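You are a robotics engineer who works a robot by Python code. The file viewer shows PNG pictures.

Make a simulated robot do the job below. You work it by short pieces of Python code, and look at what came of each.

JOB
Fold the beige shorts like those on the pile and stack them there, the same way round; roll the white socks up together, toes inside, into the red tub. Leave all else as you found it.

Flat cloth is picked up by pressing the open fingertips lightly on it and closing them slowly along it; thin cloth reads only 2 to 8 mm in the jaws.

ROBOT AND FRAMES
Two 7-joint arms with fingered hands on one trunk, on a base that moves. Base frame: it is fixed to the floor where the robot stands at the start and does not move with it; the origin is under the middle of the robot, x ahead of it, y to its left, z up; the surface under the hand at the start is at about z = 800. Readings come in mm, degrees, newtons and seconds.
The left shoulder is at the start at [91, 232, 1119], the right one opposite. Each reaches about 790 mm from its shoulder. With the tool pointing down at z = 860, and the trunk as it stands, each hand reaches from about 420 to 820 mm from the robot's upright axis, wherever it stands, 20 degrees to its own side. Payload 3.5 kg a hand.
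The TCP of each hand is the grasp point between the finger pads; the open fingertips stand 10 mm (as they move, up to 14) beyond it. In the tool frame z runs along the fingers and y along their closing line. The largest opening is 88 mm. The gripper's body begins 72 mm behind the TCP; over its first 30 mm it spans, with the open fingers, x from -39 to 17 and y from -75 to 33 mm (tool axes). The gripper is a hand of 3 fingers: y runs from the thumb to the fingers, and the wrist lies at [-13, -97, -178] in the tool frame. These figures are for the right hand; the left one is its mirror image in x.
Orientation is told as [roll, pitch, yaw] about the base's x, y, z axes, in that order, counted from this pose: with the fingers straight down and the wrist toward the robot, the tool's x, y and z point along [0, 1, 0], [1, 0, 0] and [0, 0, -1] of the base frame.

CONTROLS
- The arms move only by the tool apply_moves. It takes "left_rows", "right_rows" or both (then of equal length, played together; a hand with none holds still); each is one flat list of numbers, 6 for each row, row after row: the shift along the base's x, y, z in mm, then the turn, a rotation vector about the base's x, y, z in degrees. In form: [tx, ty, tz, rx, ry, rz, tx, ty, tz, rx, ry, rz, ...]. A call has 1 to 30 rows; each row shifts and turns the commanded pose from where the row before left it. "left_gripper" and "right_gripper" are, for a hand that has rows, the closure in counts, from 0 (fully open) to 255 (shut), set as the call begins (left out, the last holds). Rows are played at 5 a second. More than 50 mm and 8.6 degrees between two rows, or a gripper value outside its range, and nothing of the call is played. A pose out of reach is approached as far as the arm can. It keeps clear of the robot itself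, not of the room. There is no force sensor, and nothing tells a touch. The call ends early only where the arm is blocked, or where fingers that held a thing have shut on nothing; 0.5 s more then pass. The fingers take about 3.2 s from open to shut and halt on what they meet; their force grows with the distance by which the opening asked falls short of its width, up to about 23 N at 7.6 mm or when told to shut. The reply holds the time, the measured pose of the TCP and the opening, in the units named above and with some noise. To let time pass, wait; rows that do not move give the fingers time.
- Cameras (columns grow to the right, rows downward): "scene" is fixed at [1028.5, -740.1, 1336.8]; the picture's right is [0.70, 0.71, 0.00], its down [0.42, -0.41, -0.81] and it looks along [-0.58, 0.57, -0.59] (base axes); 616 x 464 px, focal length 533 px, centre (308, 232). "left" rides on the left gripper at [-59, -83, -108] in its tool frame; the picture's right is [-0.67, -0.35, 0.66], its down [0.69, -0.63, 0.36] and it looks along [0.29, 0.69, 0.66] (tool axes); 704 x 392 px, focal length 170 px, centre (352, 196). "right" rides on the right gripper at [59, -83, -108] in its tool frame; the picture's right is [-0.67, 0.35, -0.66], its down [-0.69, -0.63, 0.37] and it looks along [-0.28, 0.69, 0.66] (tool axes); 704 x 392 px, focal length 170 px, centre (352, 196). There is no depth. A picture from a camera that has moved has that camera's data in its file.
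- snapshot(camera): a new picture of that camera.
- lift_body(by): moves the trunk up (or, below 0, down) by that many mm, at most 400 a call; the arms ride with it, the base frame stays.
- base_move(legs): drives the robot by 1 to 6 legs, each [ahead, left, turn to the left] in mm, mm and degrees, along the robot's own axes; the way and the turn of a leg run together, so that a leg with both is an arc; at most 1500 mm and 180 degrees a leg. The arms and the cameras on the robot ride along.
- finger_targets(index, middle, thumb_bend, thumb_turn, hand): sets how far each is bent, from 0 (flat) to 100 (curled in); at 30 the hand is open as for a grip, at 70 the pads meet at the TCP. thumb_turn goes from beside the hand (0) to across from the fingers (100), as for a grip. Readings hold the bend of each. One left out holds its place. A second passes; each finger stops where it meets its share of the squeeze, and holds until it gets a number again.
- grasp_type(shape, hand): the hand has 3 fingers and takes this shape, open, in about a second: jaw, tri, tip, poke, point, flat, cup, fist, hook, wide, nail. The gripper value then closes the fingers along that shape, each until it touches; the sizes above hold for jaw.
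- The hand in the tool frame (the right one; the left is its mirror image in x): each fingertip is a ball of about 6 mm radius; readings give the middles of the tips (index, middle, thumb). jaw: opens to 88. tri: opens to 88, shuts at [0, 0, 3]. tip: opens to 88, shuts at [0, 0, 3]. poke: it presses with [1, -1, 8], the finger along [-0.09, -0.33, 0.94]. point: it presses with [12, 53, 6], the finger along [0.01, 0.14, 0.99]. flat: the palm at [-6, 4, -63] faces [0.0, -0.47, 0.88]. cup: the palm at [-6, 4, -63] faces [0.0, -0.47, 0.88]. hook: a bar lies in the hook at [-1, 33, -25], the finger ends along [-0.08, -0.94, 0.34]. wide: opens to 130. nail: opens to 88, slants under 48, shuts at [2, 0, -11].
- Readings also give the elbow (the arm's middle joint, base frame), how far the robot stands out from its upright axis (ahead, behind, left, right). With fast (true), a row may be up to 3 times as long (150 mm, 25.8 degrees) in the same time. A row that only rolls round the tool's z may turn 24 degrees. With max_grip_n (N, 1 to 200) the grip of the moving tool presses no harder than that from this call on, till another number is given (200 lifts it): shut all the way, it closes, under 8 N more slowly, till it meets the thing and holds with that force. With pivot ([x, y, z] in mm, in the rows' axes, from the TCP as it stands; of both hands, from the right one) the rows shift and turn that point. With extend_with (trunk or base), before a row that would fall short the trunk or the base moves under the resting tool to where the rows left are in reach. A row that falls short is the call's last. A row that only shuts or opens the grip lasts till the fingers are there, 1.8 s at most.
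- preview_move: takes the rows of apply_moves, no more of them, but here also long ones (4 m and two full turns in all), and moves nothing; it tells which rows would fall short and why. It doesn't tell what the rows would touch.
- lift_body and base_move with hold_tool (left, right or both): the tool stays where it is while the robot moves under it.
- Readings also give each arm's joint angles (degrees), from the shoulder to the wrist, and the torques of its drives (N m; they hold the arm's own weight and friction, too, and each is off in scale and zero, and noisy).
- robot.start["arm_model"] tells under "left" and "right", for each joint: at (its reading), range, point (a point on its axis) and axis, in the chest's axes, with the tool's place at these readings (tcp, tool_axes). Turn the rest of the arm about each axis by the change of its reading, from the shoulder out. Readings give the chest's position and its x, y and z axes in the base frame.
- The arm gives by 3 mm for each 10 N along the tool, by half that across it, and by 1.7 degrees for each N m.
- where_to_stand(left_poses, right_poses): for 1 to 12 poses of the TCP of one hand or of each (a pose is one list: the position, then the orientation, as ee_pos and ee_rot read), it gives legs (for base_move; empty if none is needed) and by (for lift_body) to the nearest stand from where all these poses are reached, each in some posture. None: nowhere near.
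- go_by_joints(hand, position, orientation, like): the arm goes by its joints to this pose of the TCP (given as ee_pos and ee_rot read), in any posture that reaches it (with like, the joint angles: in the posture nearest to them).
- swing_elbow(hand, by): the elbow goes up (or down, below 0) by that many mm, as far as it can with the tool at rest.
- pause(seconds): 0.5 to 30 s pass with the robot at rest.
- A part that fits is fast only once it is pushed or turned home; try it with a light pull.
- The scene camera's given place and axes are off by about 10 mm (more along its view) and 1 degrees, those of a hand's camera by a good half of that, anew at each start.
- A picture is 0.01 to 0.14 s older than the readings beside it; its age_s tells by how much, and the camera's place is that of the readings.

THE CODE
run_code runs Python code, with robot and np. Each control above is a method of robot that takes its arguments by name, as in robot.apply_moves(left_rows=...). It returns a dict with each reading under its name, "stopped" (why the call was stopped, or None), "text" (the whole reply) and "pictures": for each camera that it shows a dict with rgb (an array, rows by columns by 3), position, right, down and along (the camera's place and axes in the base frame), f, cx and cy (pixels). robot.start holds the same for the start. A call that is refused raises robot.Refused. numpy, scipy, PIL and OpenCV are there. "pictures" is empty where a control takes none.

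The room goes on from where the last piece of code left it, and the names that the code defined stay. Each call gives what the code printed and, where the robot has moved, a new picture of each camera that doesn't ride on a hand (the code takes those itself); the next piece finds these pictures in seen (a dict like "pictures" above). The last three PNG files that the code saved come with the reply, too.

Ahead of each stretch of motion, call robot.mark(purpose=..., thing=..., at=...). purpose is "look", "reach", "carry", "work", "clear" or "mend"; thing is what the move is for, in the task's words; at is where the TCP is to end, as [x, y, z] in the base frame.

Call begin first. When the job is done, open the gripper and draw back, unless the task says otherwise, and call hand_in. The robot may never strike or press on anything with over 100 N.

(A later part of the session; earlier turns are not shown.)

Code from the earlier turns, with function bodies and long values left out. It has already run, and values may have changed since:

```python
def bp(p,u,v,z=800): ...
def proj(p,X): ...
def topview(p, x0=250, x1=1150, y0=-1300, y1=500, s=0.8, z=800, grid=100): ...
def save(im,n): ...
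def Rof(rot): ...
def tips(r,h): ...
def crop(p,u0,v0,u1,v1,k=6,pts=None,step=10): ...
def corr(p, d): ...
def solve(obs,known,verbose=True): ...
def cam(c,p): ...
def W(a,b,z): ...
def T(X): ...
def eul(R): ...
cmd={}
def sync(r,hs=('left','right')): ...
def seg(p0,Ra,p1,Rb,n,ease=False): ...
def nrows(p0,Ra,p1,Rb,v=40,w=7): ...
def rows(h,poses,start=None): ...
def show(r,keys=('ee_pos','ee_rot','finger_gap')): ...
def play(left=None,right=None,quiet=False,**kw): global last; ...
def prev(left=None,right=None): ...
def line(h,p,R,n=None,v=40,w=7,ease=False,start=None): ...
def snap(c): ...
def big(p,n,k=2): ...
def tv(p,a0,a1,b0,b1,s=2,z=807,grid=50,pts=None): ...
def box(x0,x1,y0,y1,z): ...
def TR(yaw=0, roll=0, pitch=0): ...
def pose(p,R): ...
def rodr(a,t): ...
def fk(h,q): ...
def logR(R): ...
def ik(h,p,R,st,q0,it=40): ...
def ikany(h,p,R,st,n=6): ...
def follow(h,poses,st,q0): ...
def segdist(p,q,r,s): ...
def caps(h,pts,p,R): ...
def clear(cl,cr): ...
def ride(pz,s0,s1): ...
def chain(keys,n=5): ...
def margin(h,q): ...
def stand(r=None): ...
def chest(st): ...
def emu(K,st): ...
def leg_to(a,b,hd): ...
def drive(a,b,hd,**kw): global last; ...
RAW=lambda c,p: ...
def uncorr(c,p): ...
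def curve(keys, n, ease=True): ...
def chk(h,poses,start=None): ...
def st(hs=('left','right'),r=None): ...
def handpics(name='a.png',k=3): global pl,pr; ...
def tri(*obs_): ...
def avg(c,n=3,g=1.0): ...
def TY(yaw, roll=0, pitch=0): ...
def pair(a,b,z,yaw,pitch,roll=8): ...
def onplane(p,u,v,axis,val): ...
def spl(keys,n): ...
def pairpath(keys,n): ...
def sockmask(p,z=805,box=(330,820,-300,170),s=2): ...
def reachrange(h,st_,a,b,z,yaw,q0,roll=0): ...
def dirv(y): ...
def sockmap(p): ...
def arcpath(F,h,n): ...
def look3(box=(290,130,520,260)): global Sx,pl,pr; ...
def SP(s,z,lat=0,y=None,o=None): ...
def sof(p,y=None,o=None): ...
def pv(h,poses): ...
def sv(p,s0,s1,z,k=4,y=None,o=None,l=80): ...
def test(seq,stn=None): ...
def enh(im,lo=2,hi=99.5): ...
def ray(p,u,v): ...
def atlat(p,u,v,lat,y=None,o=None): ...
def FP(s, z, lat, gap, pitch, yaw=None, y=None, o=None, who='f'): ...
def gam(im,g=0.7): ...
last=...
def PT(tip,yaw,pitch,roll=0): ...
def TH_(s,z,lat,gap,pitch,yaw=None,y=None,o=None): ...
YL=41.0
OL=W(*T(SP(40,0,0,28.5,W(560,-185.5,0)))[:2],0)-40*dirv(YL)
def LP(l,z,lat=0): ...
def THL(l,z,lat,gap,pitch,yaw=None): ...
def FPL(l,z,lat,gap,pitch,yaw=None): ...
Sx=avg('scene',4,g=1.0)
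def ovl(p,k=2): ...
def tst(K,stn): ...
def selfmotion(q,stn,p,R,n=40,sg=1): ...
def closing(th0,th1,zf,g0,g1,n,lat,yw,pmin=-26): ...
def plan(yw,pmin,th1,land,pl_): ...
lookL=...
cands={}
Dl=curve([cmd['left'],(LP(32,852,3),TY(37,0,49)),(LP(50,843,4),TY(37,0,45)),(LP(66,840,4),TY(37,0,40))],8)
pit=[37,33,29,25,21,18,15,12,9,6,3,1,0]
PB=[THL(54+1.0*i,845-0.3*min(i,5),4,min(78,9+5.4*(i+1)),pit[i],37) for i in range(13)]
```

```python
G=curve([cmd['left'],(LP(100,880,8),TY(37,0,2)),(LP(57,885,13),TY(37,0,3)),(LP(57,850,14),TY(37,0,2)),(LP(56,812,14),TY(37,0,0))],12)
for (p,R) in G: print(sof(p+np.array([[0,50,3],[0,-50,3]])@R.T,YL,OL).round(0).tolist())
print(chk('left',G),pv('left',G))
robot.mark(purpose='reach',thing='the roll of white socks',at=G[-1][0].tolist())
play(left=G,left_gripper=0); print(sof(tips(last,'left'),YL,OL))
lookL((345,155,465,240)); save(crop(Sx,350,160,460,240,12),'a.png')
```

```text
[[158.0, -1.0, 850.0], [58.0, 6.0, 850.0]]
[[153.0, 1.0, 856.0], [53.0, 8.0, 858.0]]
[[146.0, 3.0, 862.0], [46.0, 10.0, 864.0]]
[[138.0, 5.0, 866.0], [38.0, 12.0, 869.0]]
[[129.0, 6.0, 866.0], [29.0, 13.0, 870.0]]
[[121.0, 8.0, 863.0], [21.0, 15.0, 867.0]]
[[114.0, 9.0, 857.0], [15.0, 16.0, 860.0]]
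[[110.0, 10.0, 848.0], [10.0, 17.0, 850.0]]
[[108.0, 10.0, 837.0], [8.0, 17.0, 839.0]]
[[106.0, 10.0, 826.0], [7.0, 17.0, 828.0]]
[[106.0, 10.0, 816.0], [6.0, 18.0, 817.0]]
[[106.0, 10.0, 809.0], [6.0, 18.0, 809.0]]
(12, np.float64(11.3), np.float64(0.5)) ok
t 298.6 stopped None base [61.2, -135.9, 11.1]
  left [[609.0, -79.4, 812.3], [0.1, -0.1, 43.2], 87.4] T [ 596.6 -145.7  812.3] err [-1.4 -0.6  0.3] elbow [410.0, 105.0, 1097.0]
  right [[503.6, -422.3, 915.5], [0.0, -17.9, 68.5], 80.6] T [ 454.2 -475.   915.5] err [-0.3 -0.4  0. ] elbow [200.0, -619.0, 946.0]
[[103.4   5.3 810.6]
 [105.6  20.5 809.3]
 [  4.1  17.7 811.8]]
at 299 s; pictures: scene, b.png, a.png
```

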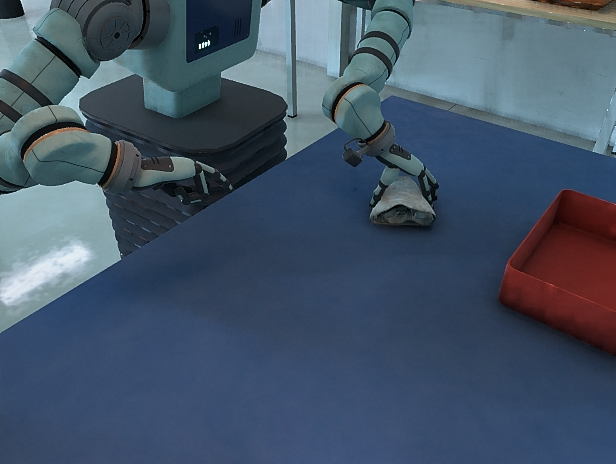

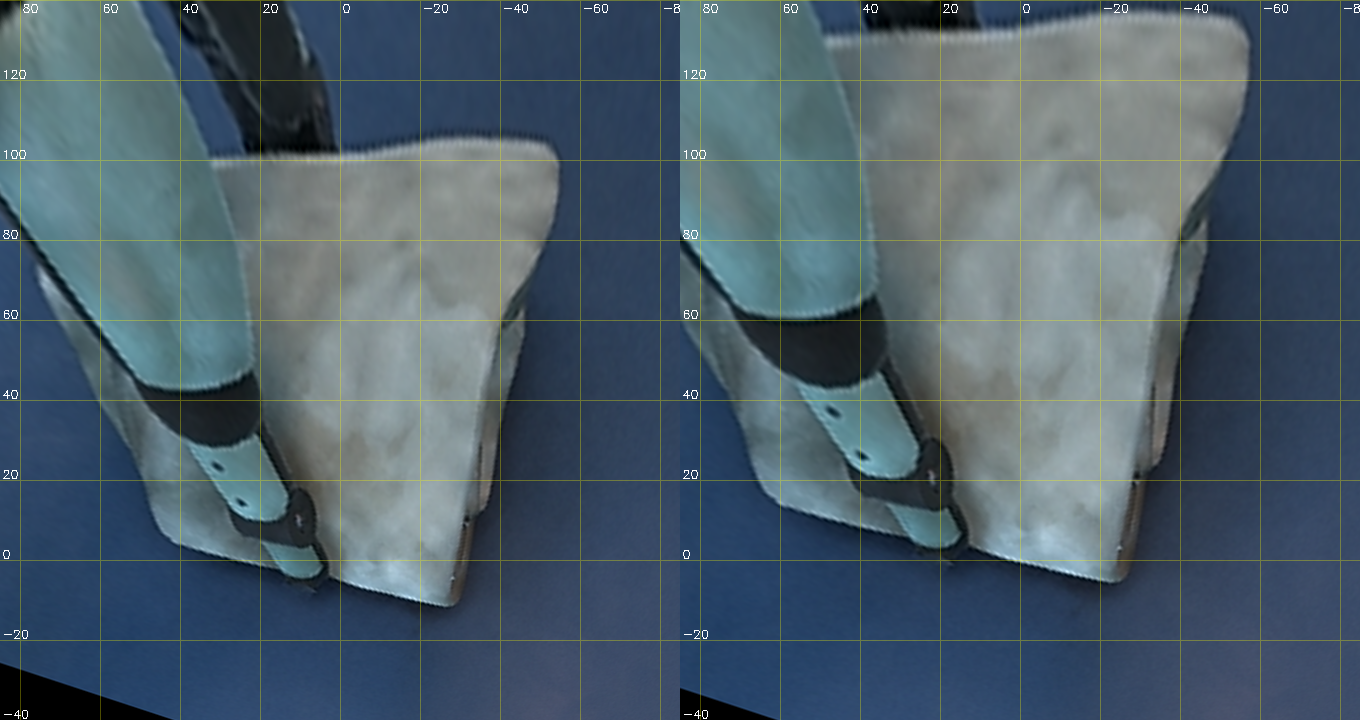

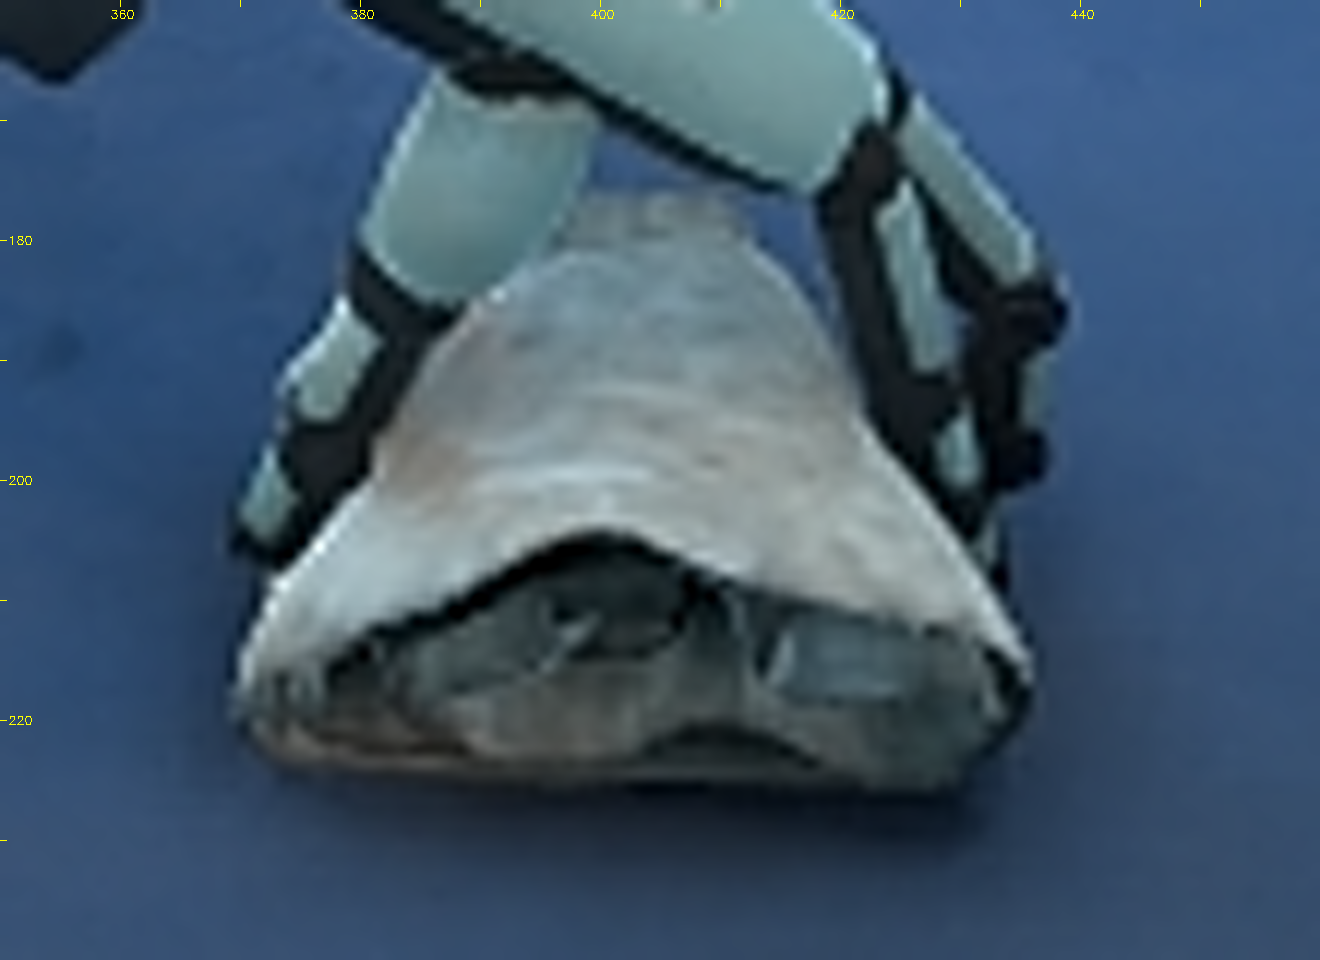

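```python
P=line('left',LP(56,810.8,14),TY(37,0,-1),n=3)+[(LP(56,810.8,14),TY(37,0,-1))]*9
P=P[:6]+line('left',LP(56,812,14),TY(37,0,-1),n=6,start=P[5])
play(left=P,left_gripper=255,max_grip_n=5); print(sof(tips(last,'left'),YL,OL),last['left_bend'])
lookL((345,155,465,240)); save(crop(Sx,350,155,460,235,12),'a.png')
```

```text
t 301.4 stopped None base [61.2, -135.9, 11.1]
  left [[609.5, -78.8, 812.1], [0.3, -1.1, 43.2], 45.1] T [ 597.2 -145.2  812.1] err [-0.9  0.   0.1] elbow [410.0, 101.0, 1101.0]
  right [[503.7, -422.3, 915.5], [0.0, -17.9, 68.5], 80.6] T [ 454.3 -475.   915.5] err [-0.2 -0.4  0. ] elbow [198.9, -619.0, 946.0]
[[102.2   6.4 809.4]
 [ 69.6  23.3 808.5]
 [ 29.5  16.8 808.9]] [32.0, 63.0, 50.0, 100.0]
at 303 s; pictures: scene, b.png, a.png
```

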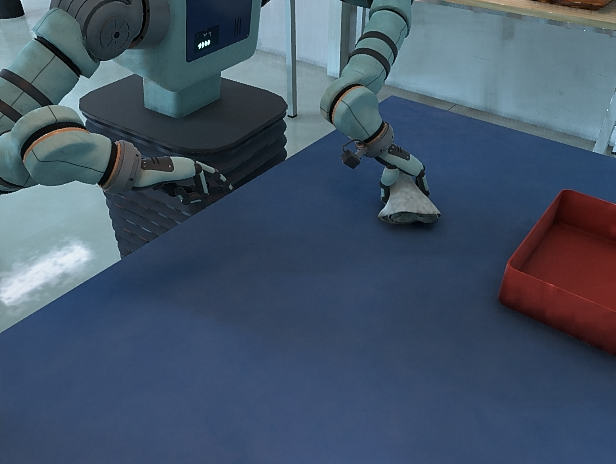

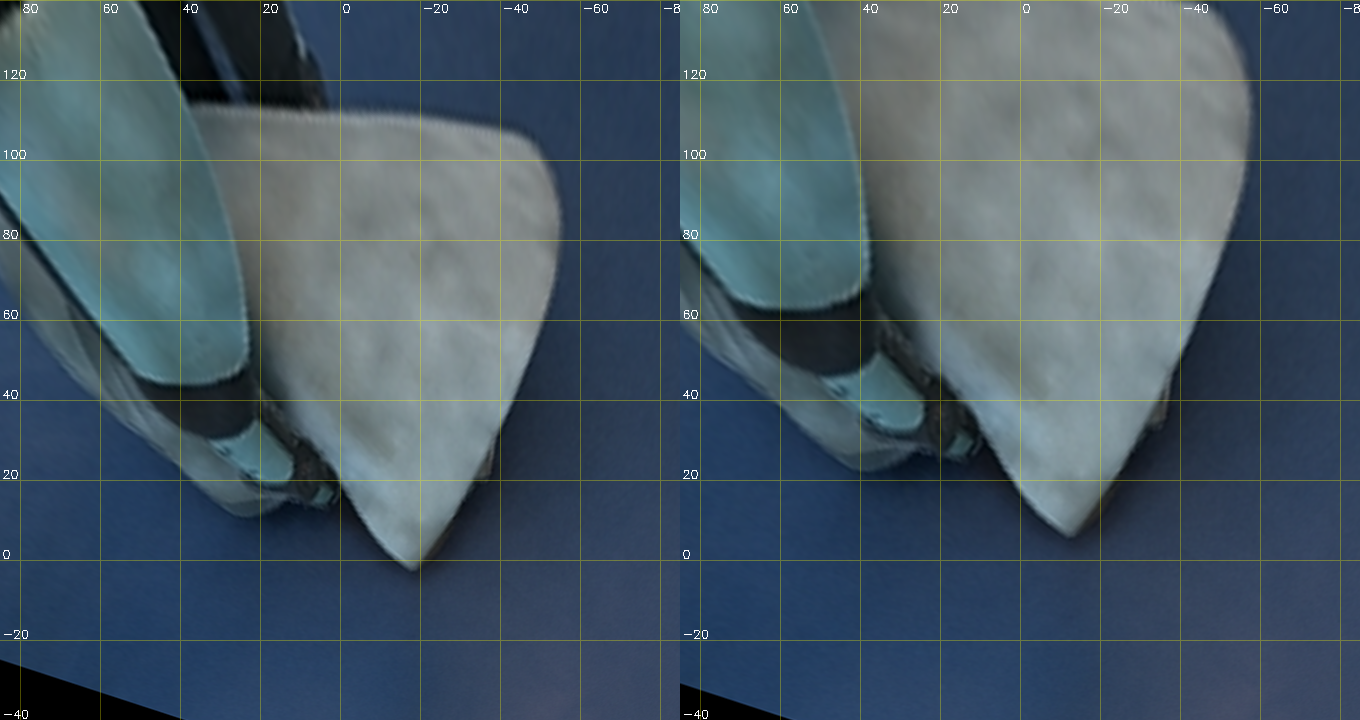

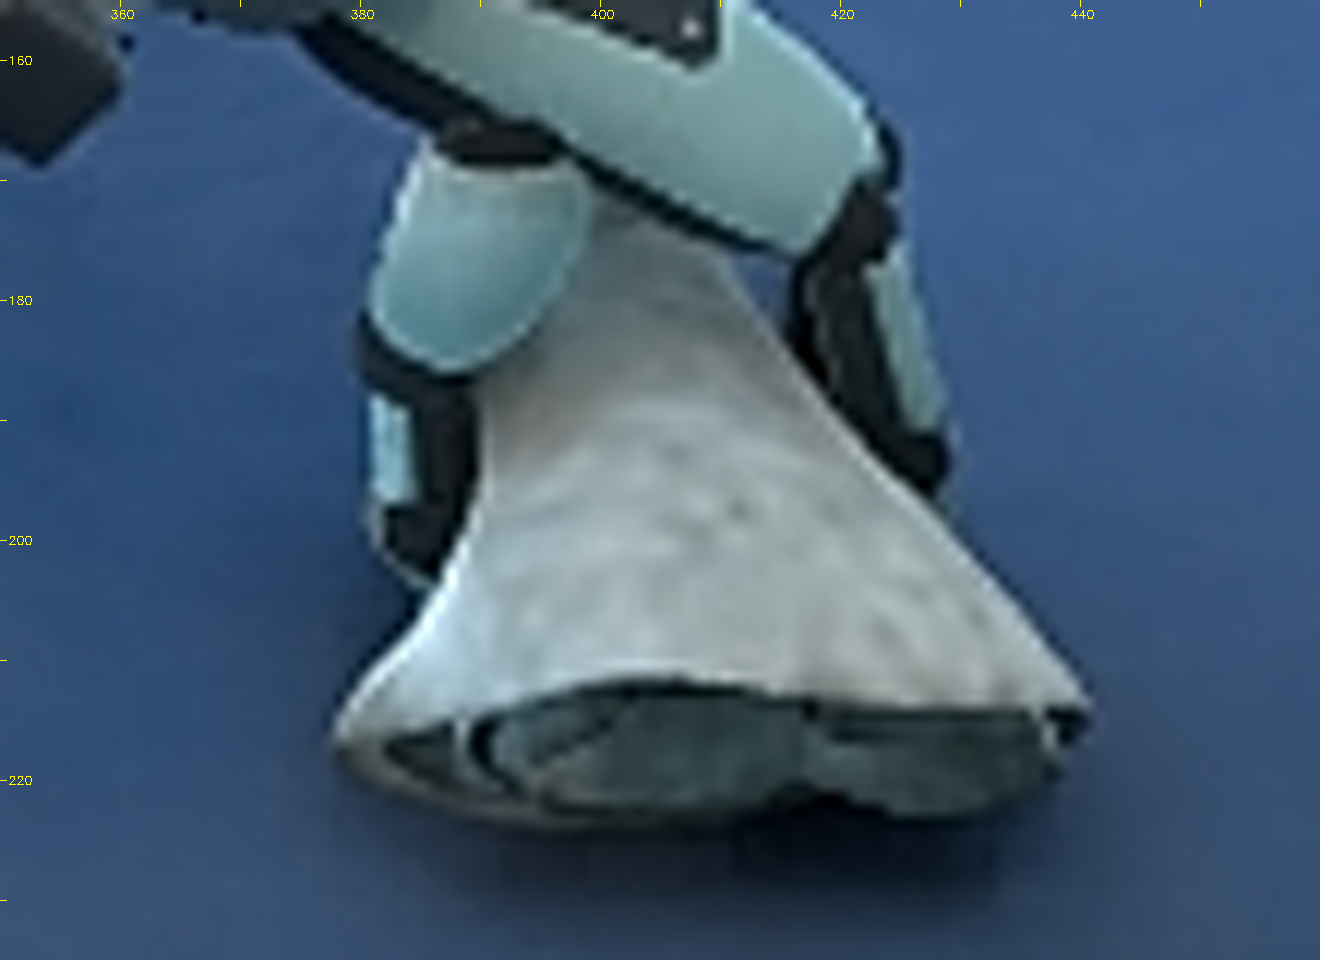

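```python
r=robot.snapshot(camera='left'); print({k:r.get(k) for k in ('time_s','left_bend','left_finger_gap','left_fingertips','left_joint torques')})
save(crop(cam('left',r['pictures']['left']),240,120,480,330,5),'a.png')
```

```text
{'time_s': None, 'left_bend': None, 'left_finger_gap': None, 'left_fingertips': None, 'left_joint torques': None}
at 303 s; pictures: a.png
```

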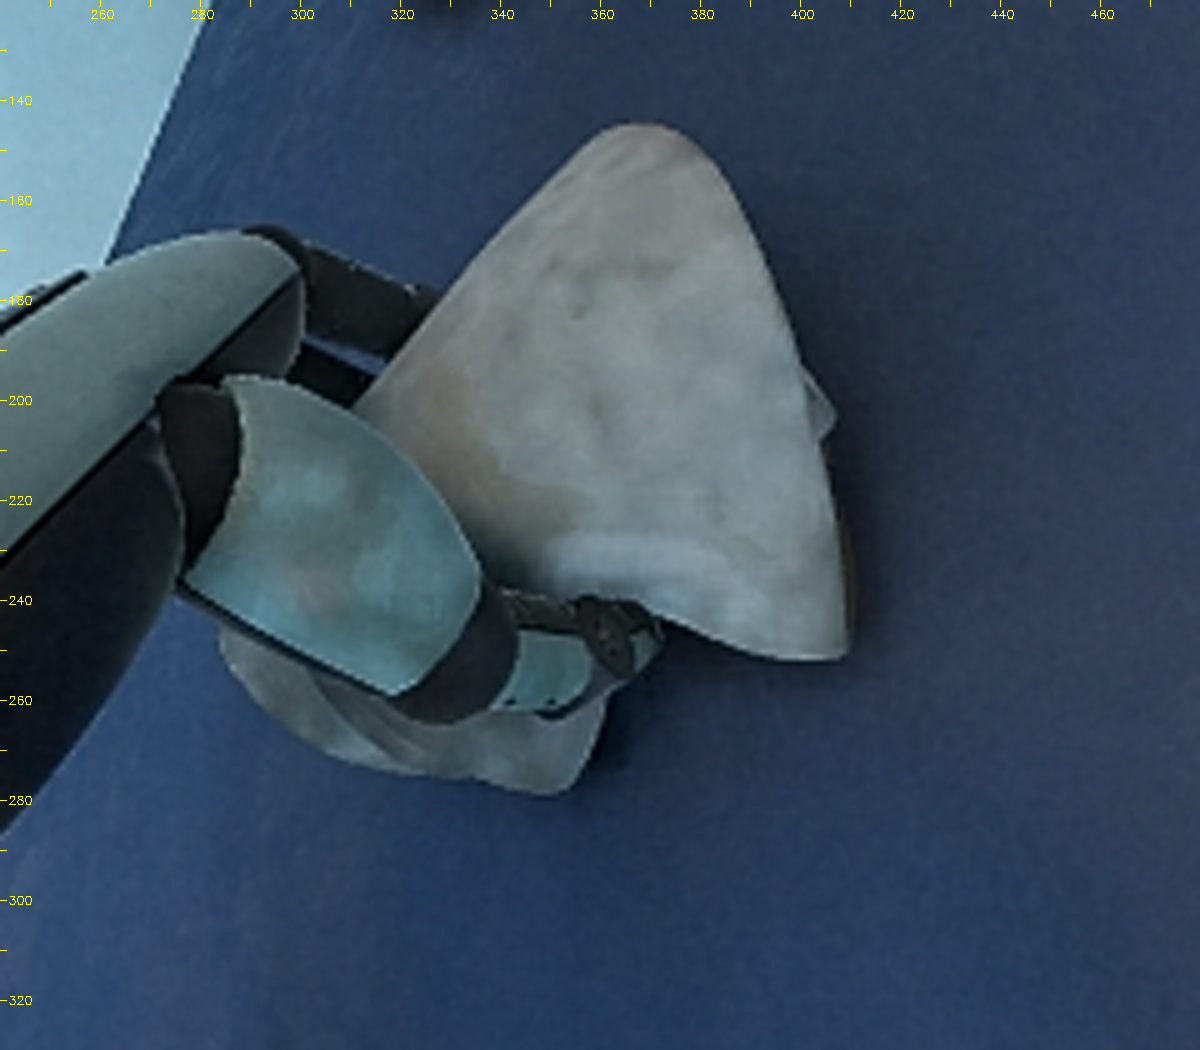

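```python
P=line('left',LP(56,815,14),TY(37,0,-1),n=7)
robot.mark(purpose='carry',thing='the roll of white socks, into the red tub',at=W(900,-140,830).tolist())
play(left=P,left_gripper=255,max_grip_n=11); print(sof(tips(last,'left'),YL,OL),last['left_bend'])
lookL((345,155,465,240)); save(crop(Sx,350,150,460,235,12),'a.png')
```

```text
t 304.8 stopped None base [61.2, -135.9, 11.1]
  left [[609.7, -78.6, 815.2], [0.3, -1.1, 43.2], 26.4] T [ 597.4 -145.   815.2] err [-0.7  0.2  0.2] elbow [410.0, 102.0, 1103.0]
  right [[503.8, -422.3, 915.4], [0.0, -17.9, 68.5], 80.6] T [ 454.4 -475.   915.4] err [-0.1 -0.4 -0.1] elbow [198.9, -619.0, 946.0]
[[ 87.6   7.4 810.7]
 [ 61.5  23.1 809.6]
 [ 38.3  13.4 812.8]] [44.0, 67.0, 60.0, 100.0]
at 305 s; pictures: scene, b.png, a.png
```

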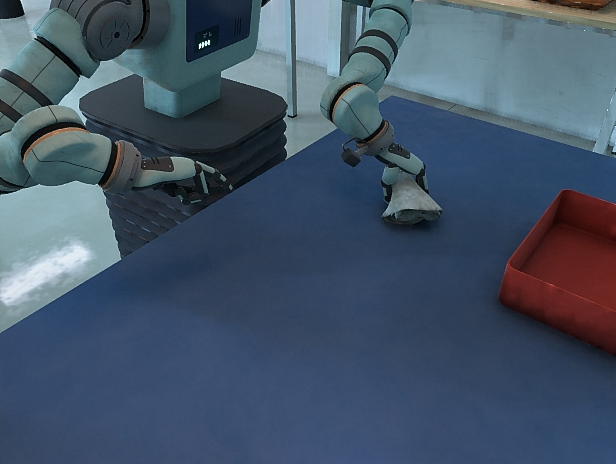

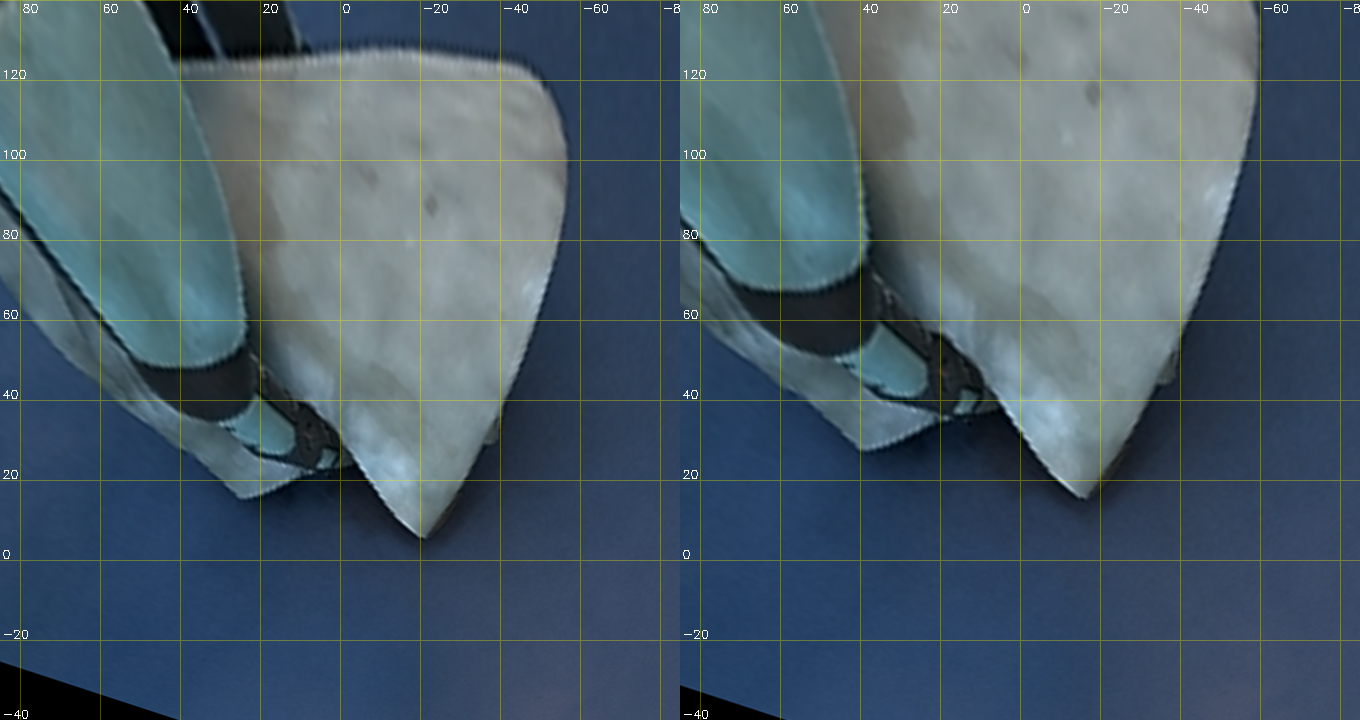

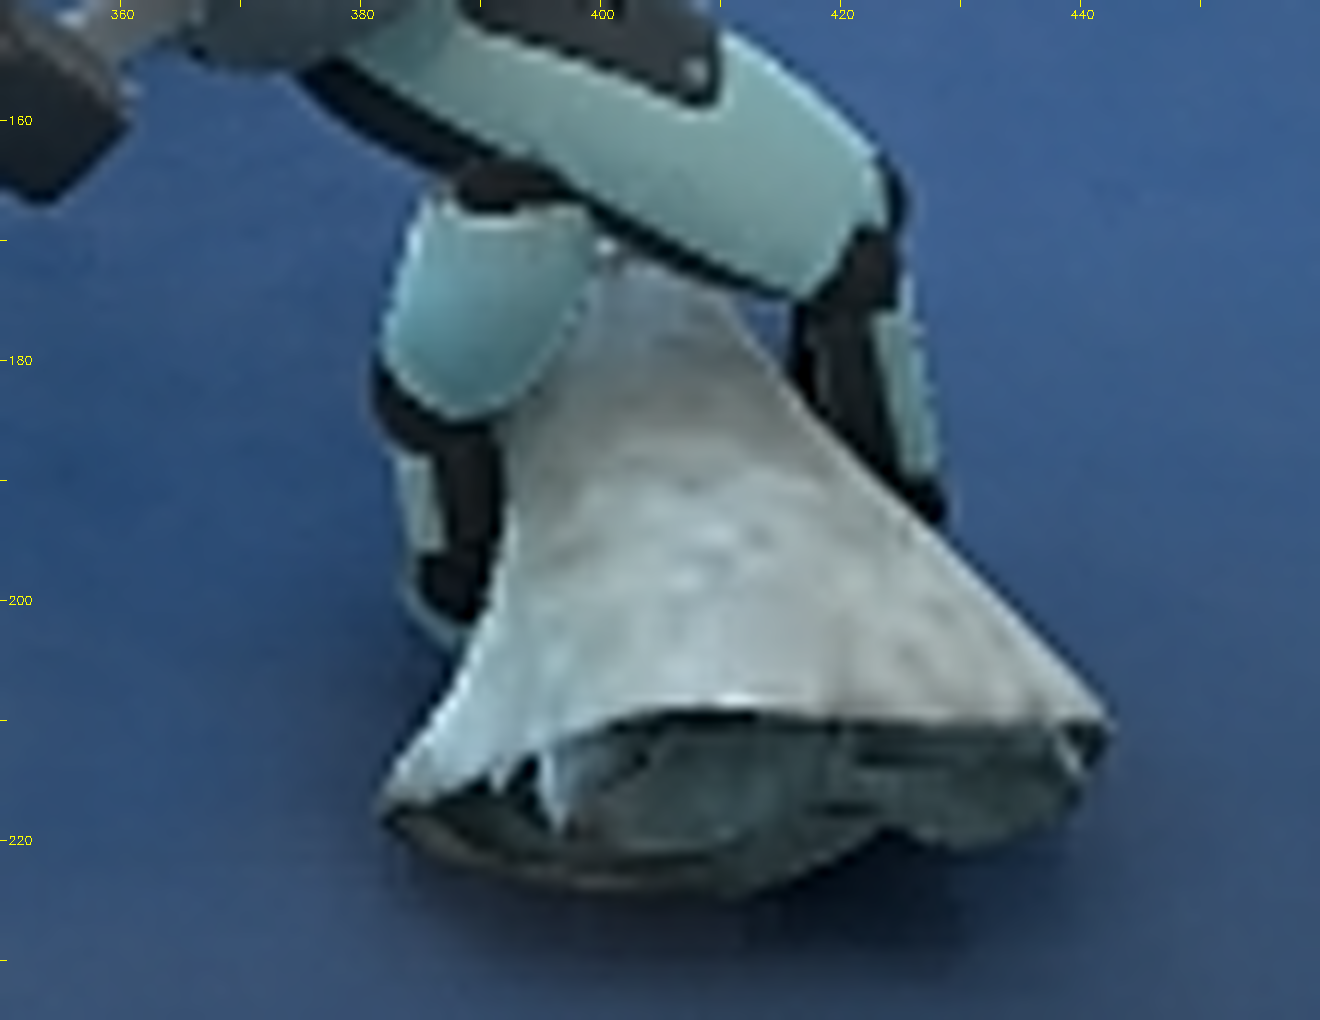

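```python
q0=np.array(last['left_joint angles']); s0=np.array(stand()); print(q0)
for a_,yw_,pt in [(660,10,-4),(680,0,-4),(700,0,-6),(700,-10,-6),(700,10,-6),(720,5,-8)]:
    k=(W(a_,-135,925),TY(yw_,0,pt)); P=curve([cmd['left'],(cmd['left'][0]+[0,0,100],TY(32,0,-1)),k],12)
    f=follow('left',P,s0,q0); qq=f[-1][0]; qa=qq.copy(); tg=np.array([70,-250,-25,0.]); em=0
    for t in np.linspace(0,1,12):
        qq,ee,PP=ik('left',k[0],k[1],s0+(tg-s0)*t,qq); em=max(em,ee)
    f2=follow('left',seg(k[0],k[1],W(905,-140,925),TY(yw_,0,-8),6,False)+seg(W(905,-140,925),TY(yw_,0,-8),W(905,-140,818),TY(yw_,0,-3),4,False),tg,qq)
    print((a_,yw_,pt),pv('left',P),qa.round(0),'->',qq.round(0),round(em,1),'tub',f2[-1][0].round(0),round(f2[-1][1],1))
```

```text
[ 102.5   12.8  -97.    75.    93.8 -103.1  154.5]
(660, 10, -4) ok [105.  25. -86.  77.  83. -89. 114.] -> [ 96.  93. -93. 129.  78. -90. 128.] 0.3 tub [ 83.  55. -89.  45.  82. -52.  74.] 0.1
(680, 0, -4) ok [103.  26. -83.  73.  79. -79.  97.] -> [ 91.  95. -88. 125.  73. -77. 111.] 0.0 tub [ 81.  57. -86.  46.  85. -45.  59.] 0.1
(700, 0, -6) ok [103.  24. -84.  68.  77. -75.  94.] -> [ 91.  94. -89. 121.  71. -75. 110.] 0.0 tub [ 81.  57. -87.  46.  85. -45.  59.] 0.1
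(700, -10, -6) ok [101.  27. -82.  70.  76. -68.  81.] -> [ 86.  97. -85. 121.  68. -64.  95.] 0.0 tub [ 79.  58. -83.  44.  93. -40.  39.] 0.1
(700, 10, -6) ok [105.  21. -86.  65.  80. -83. 106.] -> [ 95.  91. -92. 121.  75. -86. 123.] 0.5 tub [ 83.  55. -89.  45.  82. -51.  74.] 0.1
(720, 5, -8) ok [104.  20. -85.  61.  76. -75.  97.] -> [ 93.  91. -91. 118.  70. -78. 116.] 0.0 tub [ 82.  56. -89.  46.  83. -48.  67.] 0.1
at 305 s; pictures: scene
```

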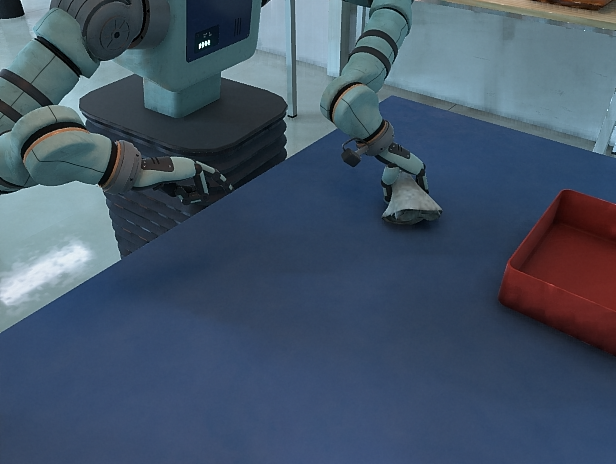

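```python
k=(W(725,-138,930),TY(5,0,-4)); P=curve([cmd['left'],(cmd['left'][0]+[0,0,105],TY(33,0,-1)),k],13)
print(chk('left',P),pv('left',P))
play(left=P); print(last['left_bend'],last['left_joint angles'])
Sx=avg('scene',4,g=1.3); uv=proj(Sx,cmd['left'][0])[0]
save(crop(Sx,int(uv[0])-70,int(uv[1])-60,int(uv[0])+60,int(uv[1])+50,9),'a.png')
pr=avg('right',3,g=1.2); uv=proj(pr,cmd['left'][0])[0]; print(uv)
save(crop(pr,int(uv[0])-50,max(0,int(uv[1])-40),int(uv[0])+50,int(uv[1])+40,9),'b.png')
```

```text
(13, np.float64(17.4), np.float64(3.8)) ok
t 308.1 stopped None base [61.2, -135.9, 11.1]
  left [[735.5, -57.8, 930.0], [0.1, -3.9, 11.2], 25.4] T [ 724.7 -138.2  930. ] err [-0.3 -0.2  0. ] elbow [410.0, 126.0, 1128.0]
  right [[503.6, -422.4, 915.5], [0.0, -17.9, 68.5], 80.6] T [ 454.2 -475.1  915.5] err [-0.3 -0.5  0. ] elbow [198.9, -619.0, 946.0]
[45.0, 68.0, 61.0, 98.0] [104.0, 18.5, -81.6, 56.7, 80.7, -77.7, 91.2]
[388.2 154.2]
at 311 s; pictures: scene, a.png, b.png
```

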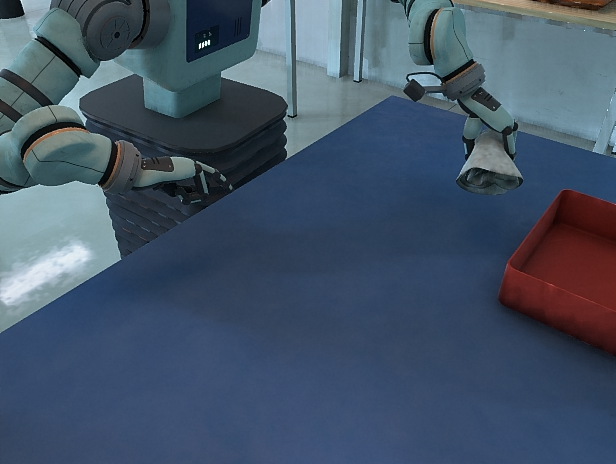

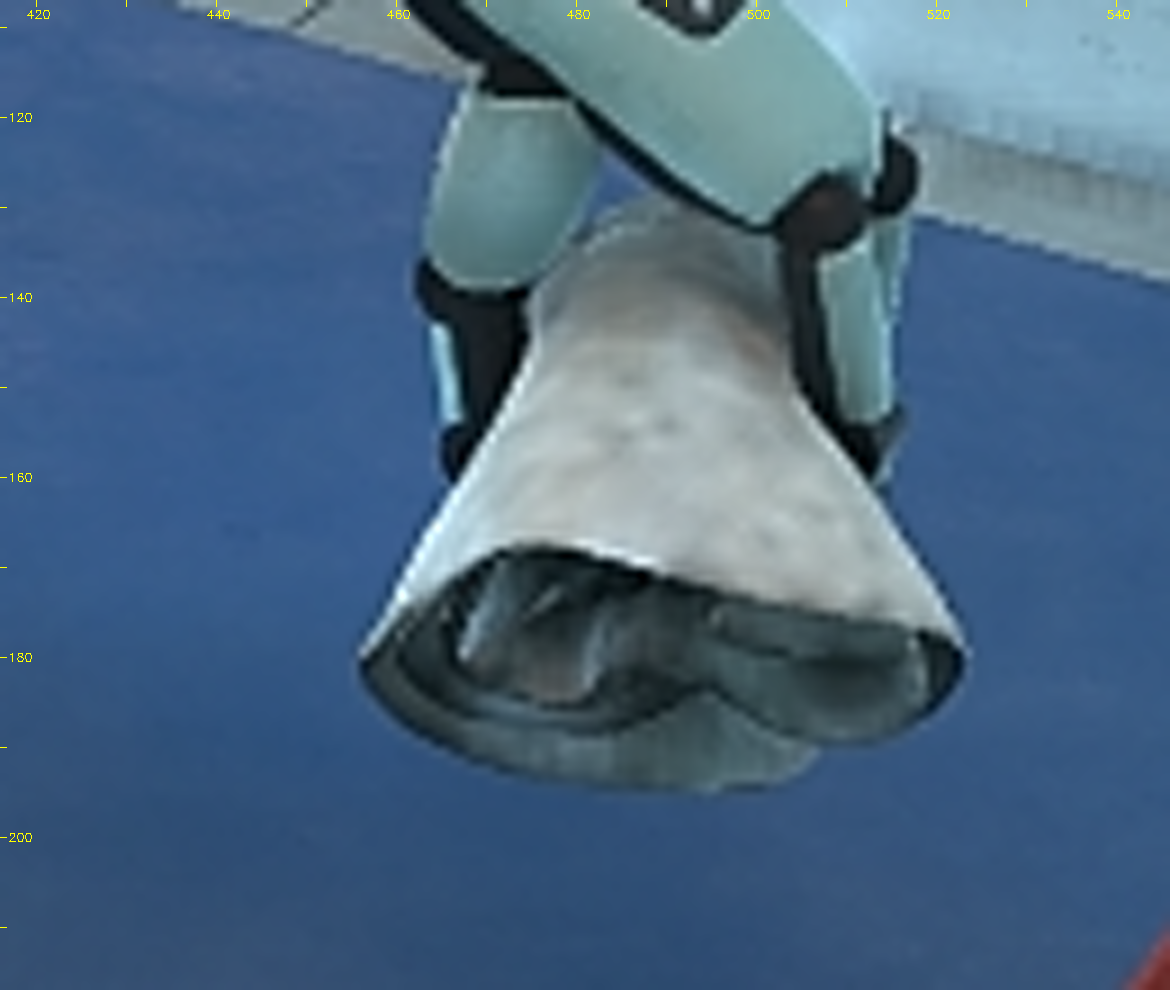

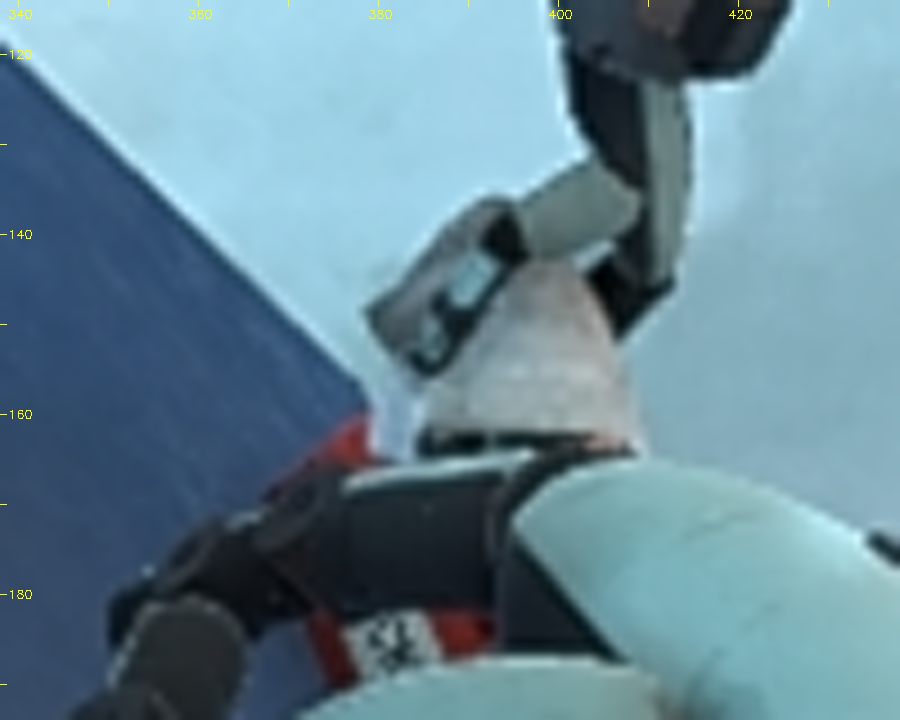

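```python
drive(68,-245,-23,hold_tool='left')
print([l for l in last['text'].split('\n') if 'short' in l or 'bump' in l or 'stop' in l], last['left_joint angles'],last['left_bend'])
Sx=avg('scene',3,g=1.2)
rim=np.array([W(a,b,872) for a,b in [(820,-22),(820,-263),(1002,-263),(1002,-22)]]); uv=proj(Sx,rim)[0]; print(uv.round(0))
pl=avg('left',2,g=1.2)
save(np.hstack([tv(pl,780,1060,-320,20,2.5,z=872,grid=20),tv(Sx,780,1060,-320,20,2.5,z=872,grid=20)]),'a.png')
```

```text
leg [ 38.5 -99.4 -27.8]
t 319.9 stopped None base [97.6, -239.2, -16.5]
  left [[734.6, -58.3, 930.3], [0.2, -3.7, 11.1], 25.4] T [ 723.8 -138.6  930.3] err [0. 0. 0.] elbow [468.0, 166.0, 1171.0]
  right [[353.4, -694.4, 915.6], [0.0, -17.9, 40.7], 80.6] T [ 275.1 -729.   915.6] err [0. 0. 0.] elbow [-7.0, -727.0, 946.0]
stand [  70.8 -248.5  -22.8    0. ]
[] [91.7, 86.1, -85.3, 112.8, 78.1, -80.8, 109.9] [45.0, 68.0, 61.0, 98.0]
[[564. 188.]
 [507. 264.]
 [658. 327.]
 [693. 229.]]
at 321 s; pictures: scene, a.png
```

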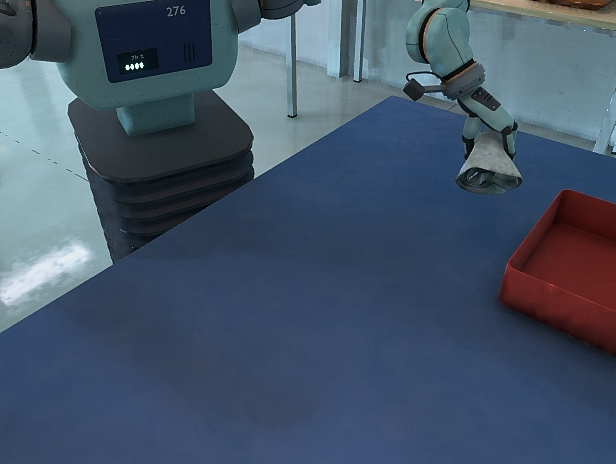

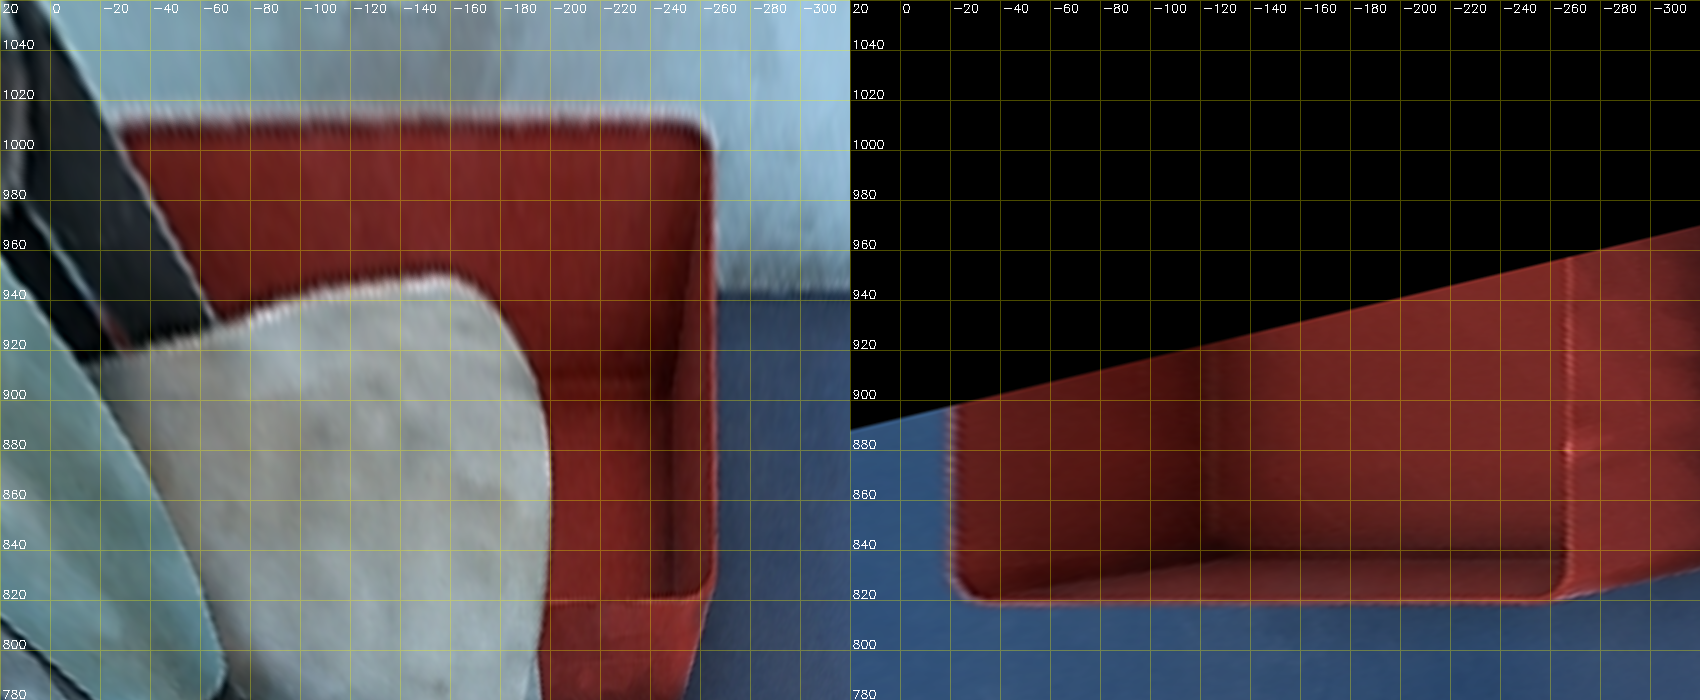

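```python
Rt=TY(5,0,-3)
P=curve([cmd['left'],(W(880,-136,936),Rt),(W(914,-134,950),Rt),(W(912,-133,900),Rt),(W(910,-133,827),Rt)],18)
print([T(p).round(0)[[0,2]].tolist() for p,R in P]); print(chk('left',P),pv('left',P))
if pv('left',P)=='ok':
    robot.mark(purpose='carry',thing='the roll of white socks, into the red tub',at=P[-1][0].tolist())
    play(left=P); print(last['left_bend'],last['left_joint torques'])
    Sx=avg('scene',4,g=1.4); pl=avg('left',3,g=1.2)
    save(crop(Sx,496,150,616,330,6),'a.png'); save(crop(pl,240,60,560,340,4),'b.png')
```

```text
[[743.0, 931.0], [765.0, 932.0], [789.0, 933.0], [812.0, 934.0], [834.0, 935.0], [853.0, 935.0], [869.0, 933.0], [883.0, 930.0], [893.0, 925.0], [900.0, 918.0], [905.0, 909.0], [908.0, 898.0], [910.0, 886.0], [911.0, 873.0], [911.0, 860.0], [911.0, 847.0], [910.0, 836.0], [910.0, 827.0]]
(18, np.float64(23.5), np.float64(0.1)) ok
t 325.2 stopped None base [97.6, -239.1, -16.5]
  left [[919.4, -33.7, 826.8], [0.0, -3.2, 11.2], 25.4] T [ 910.1 -134.4  826.8] err [ 0.3 -1.4 -0.2] elbow [542.0, 37.0, 1073.0]
  right [[353.5, -694.5, 915.6], [0.0, -17.9, 40.7], 80.6] T [ 275.2 -729.1  915.6] err [ 0.1 -0.1  0. ] elbow [-8.0, -727.0, 946.0]
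[45.0, 68.0, 61.0, 98.0] [16.83, 6.8, 2.35, -3.46, 0.03, 0.24, 0.08]
at 325 s; pictures: scene, a.png, b.png
```

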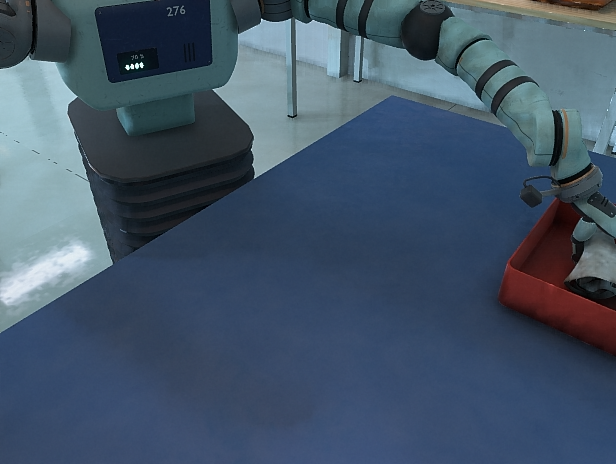

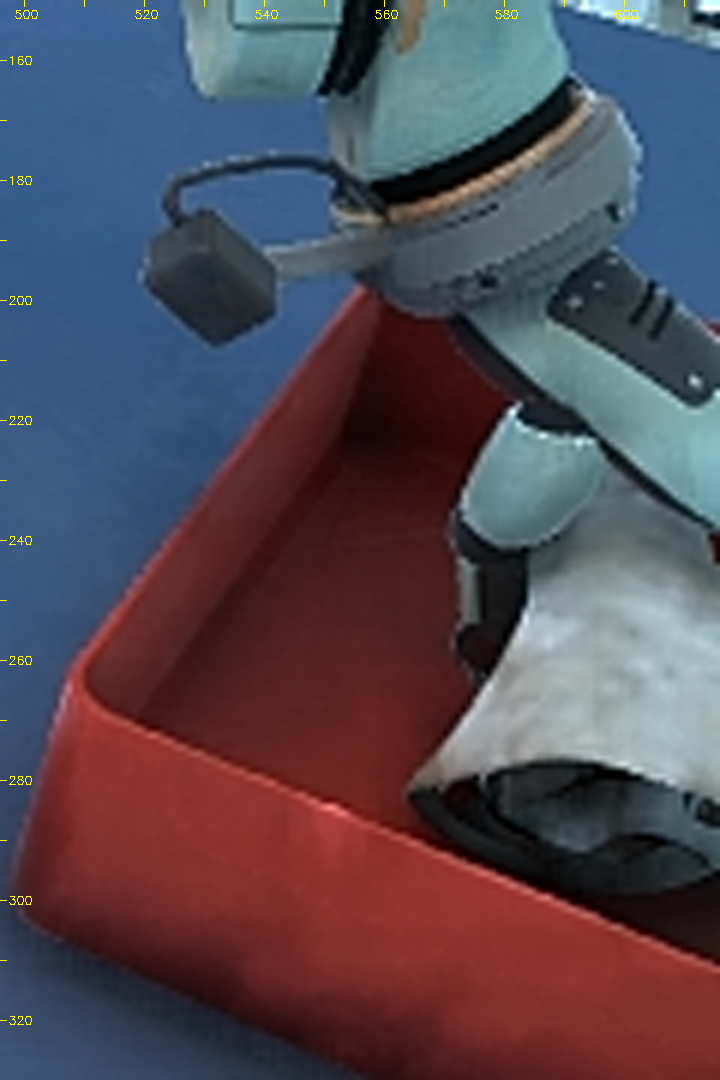

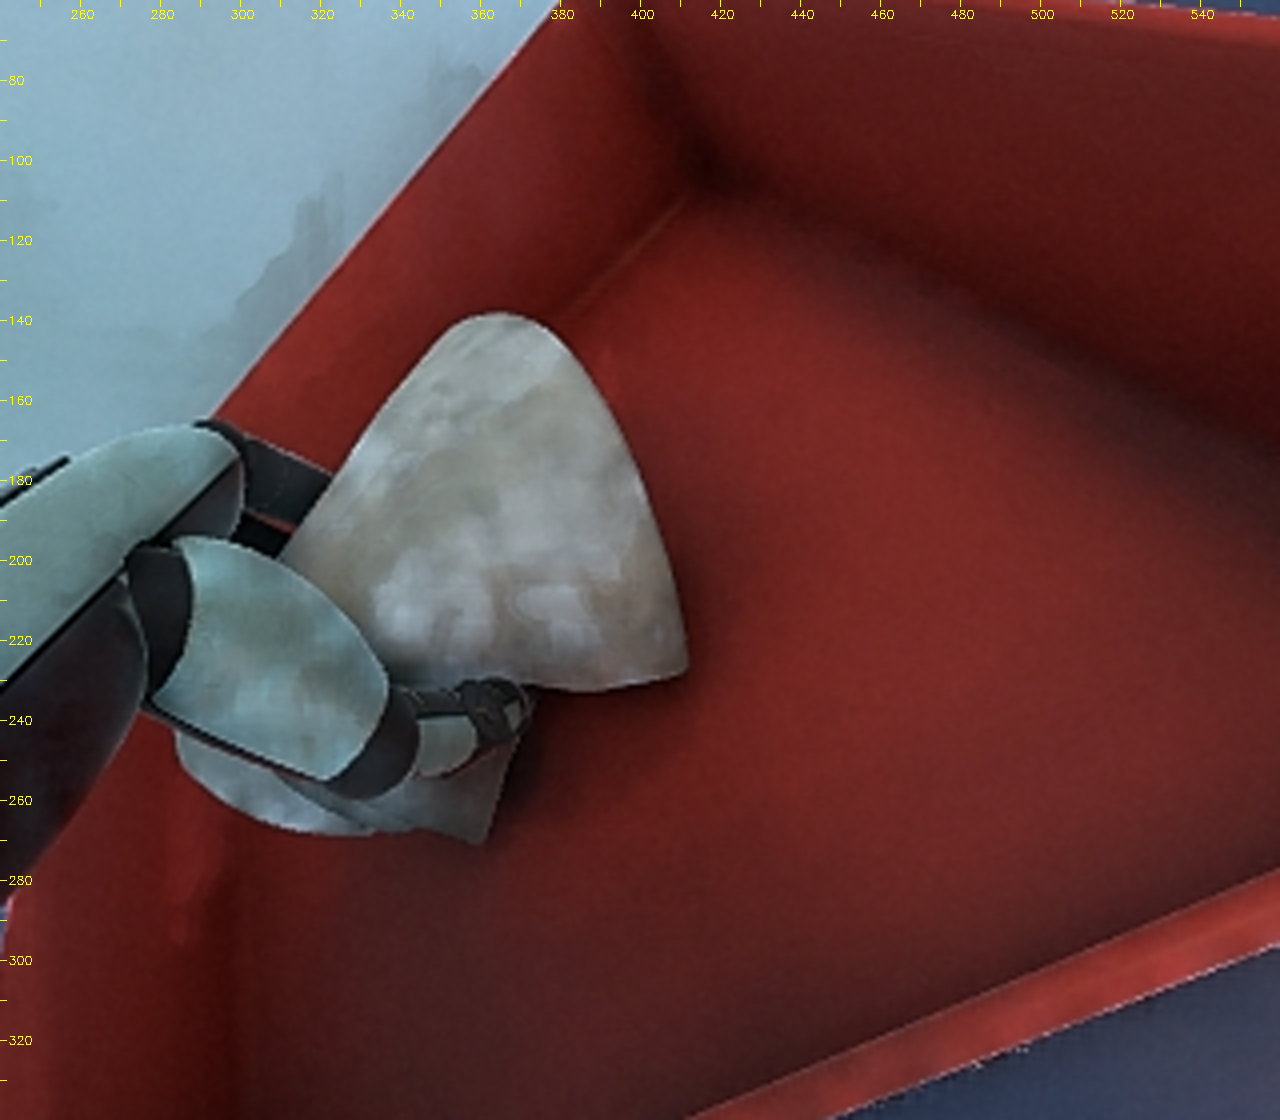

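```python
import inspect
print(T(cmd['left'][0]), cmd['left'][0])
print(last['text'][:1500])
pl=snap('left'); ps=snap('scene')
save(pl['rgb'],'a.png'); save(ps['rgb'],'b.png')
```

```text
[ 910. -133.  827.] [919.1  -32.34 827.  ]
time_s: 325.2
left_ee_pos: [919.4, -33.7, 826.8]
left_ee_rot: [0.0, -3.2, 11.2]
left_finger_gap: 25.4
left_shape: jaw
left_bend: [45.0, 68.0, 61.0, 98.0]
left_fingertips: [[-5.0, 32.2, 5.1], [8.2, 3.7, 6.9], [-5.8, -14.0, 2.2]]
left_joint angles: [81.9, 52.5, -81.7, 42.0, 81.4, -50.8, 63.5]
left_joint torques: [16.83, 6.8, 2.35, -3.46, 0.03, 0.24, 0.08]
left_elbow: [542.0, 37.0, 1073.0]
right_ee_pos: [353.5, -694.5, 915.6]
right_ee_rot: [0.0, -17.9, 40.7]
right_finger_gap: 80.6
right_shape: point
right_bend: [29.0, 100.0, 99.0, 87.0]
right_fingertips: [[12.2, 53.5, -0.3], [-8.2, -5.4, -48.8], [14.5, 26.0, -22.9]]
right_joint angles: [-5.5, 56.3, 33.2, 118.2, 133.8, -91.9, -18.6]
right_joint torques: [2.68, 8.57, 4.9, 2.35, 0.44, 0.47, 0.01]
right_elbow: [-8.0, -727.0, 946.0]
left joints allow a turn about the tool's z of: [30.0, -30.0]
trunk travel left (down, up): [-184.0, 271.0]
robot x, y, heading: [97.6, -239.1, -16.5]
stands out: [770.0, 260.0, 460.0, 570.0]
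chest position: [128.1, -246.1, 1104.4]
chest axes: [[0.9402, -0.2789, -0.1957], [0.2845, 0.9587, 0.0004], [0.1875, -0.0561, 0.9807]]
at 325 s; pictures: a.png, b.png
```

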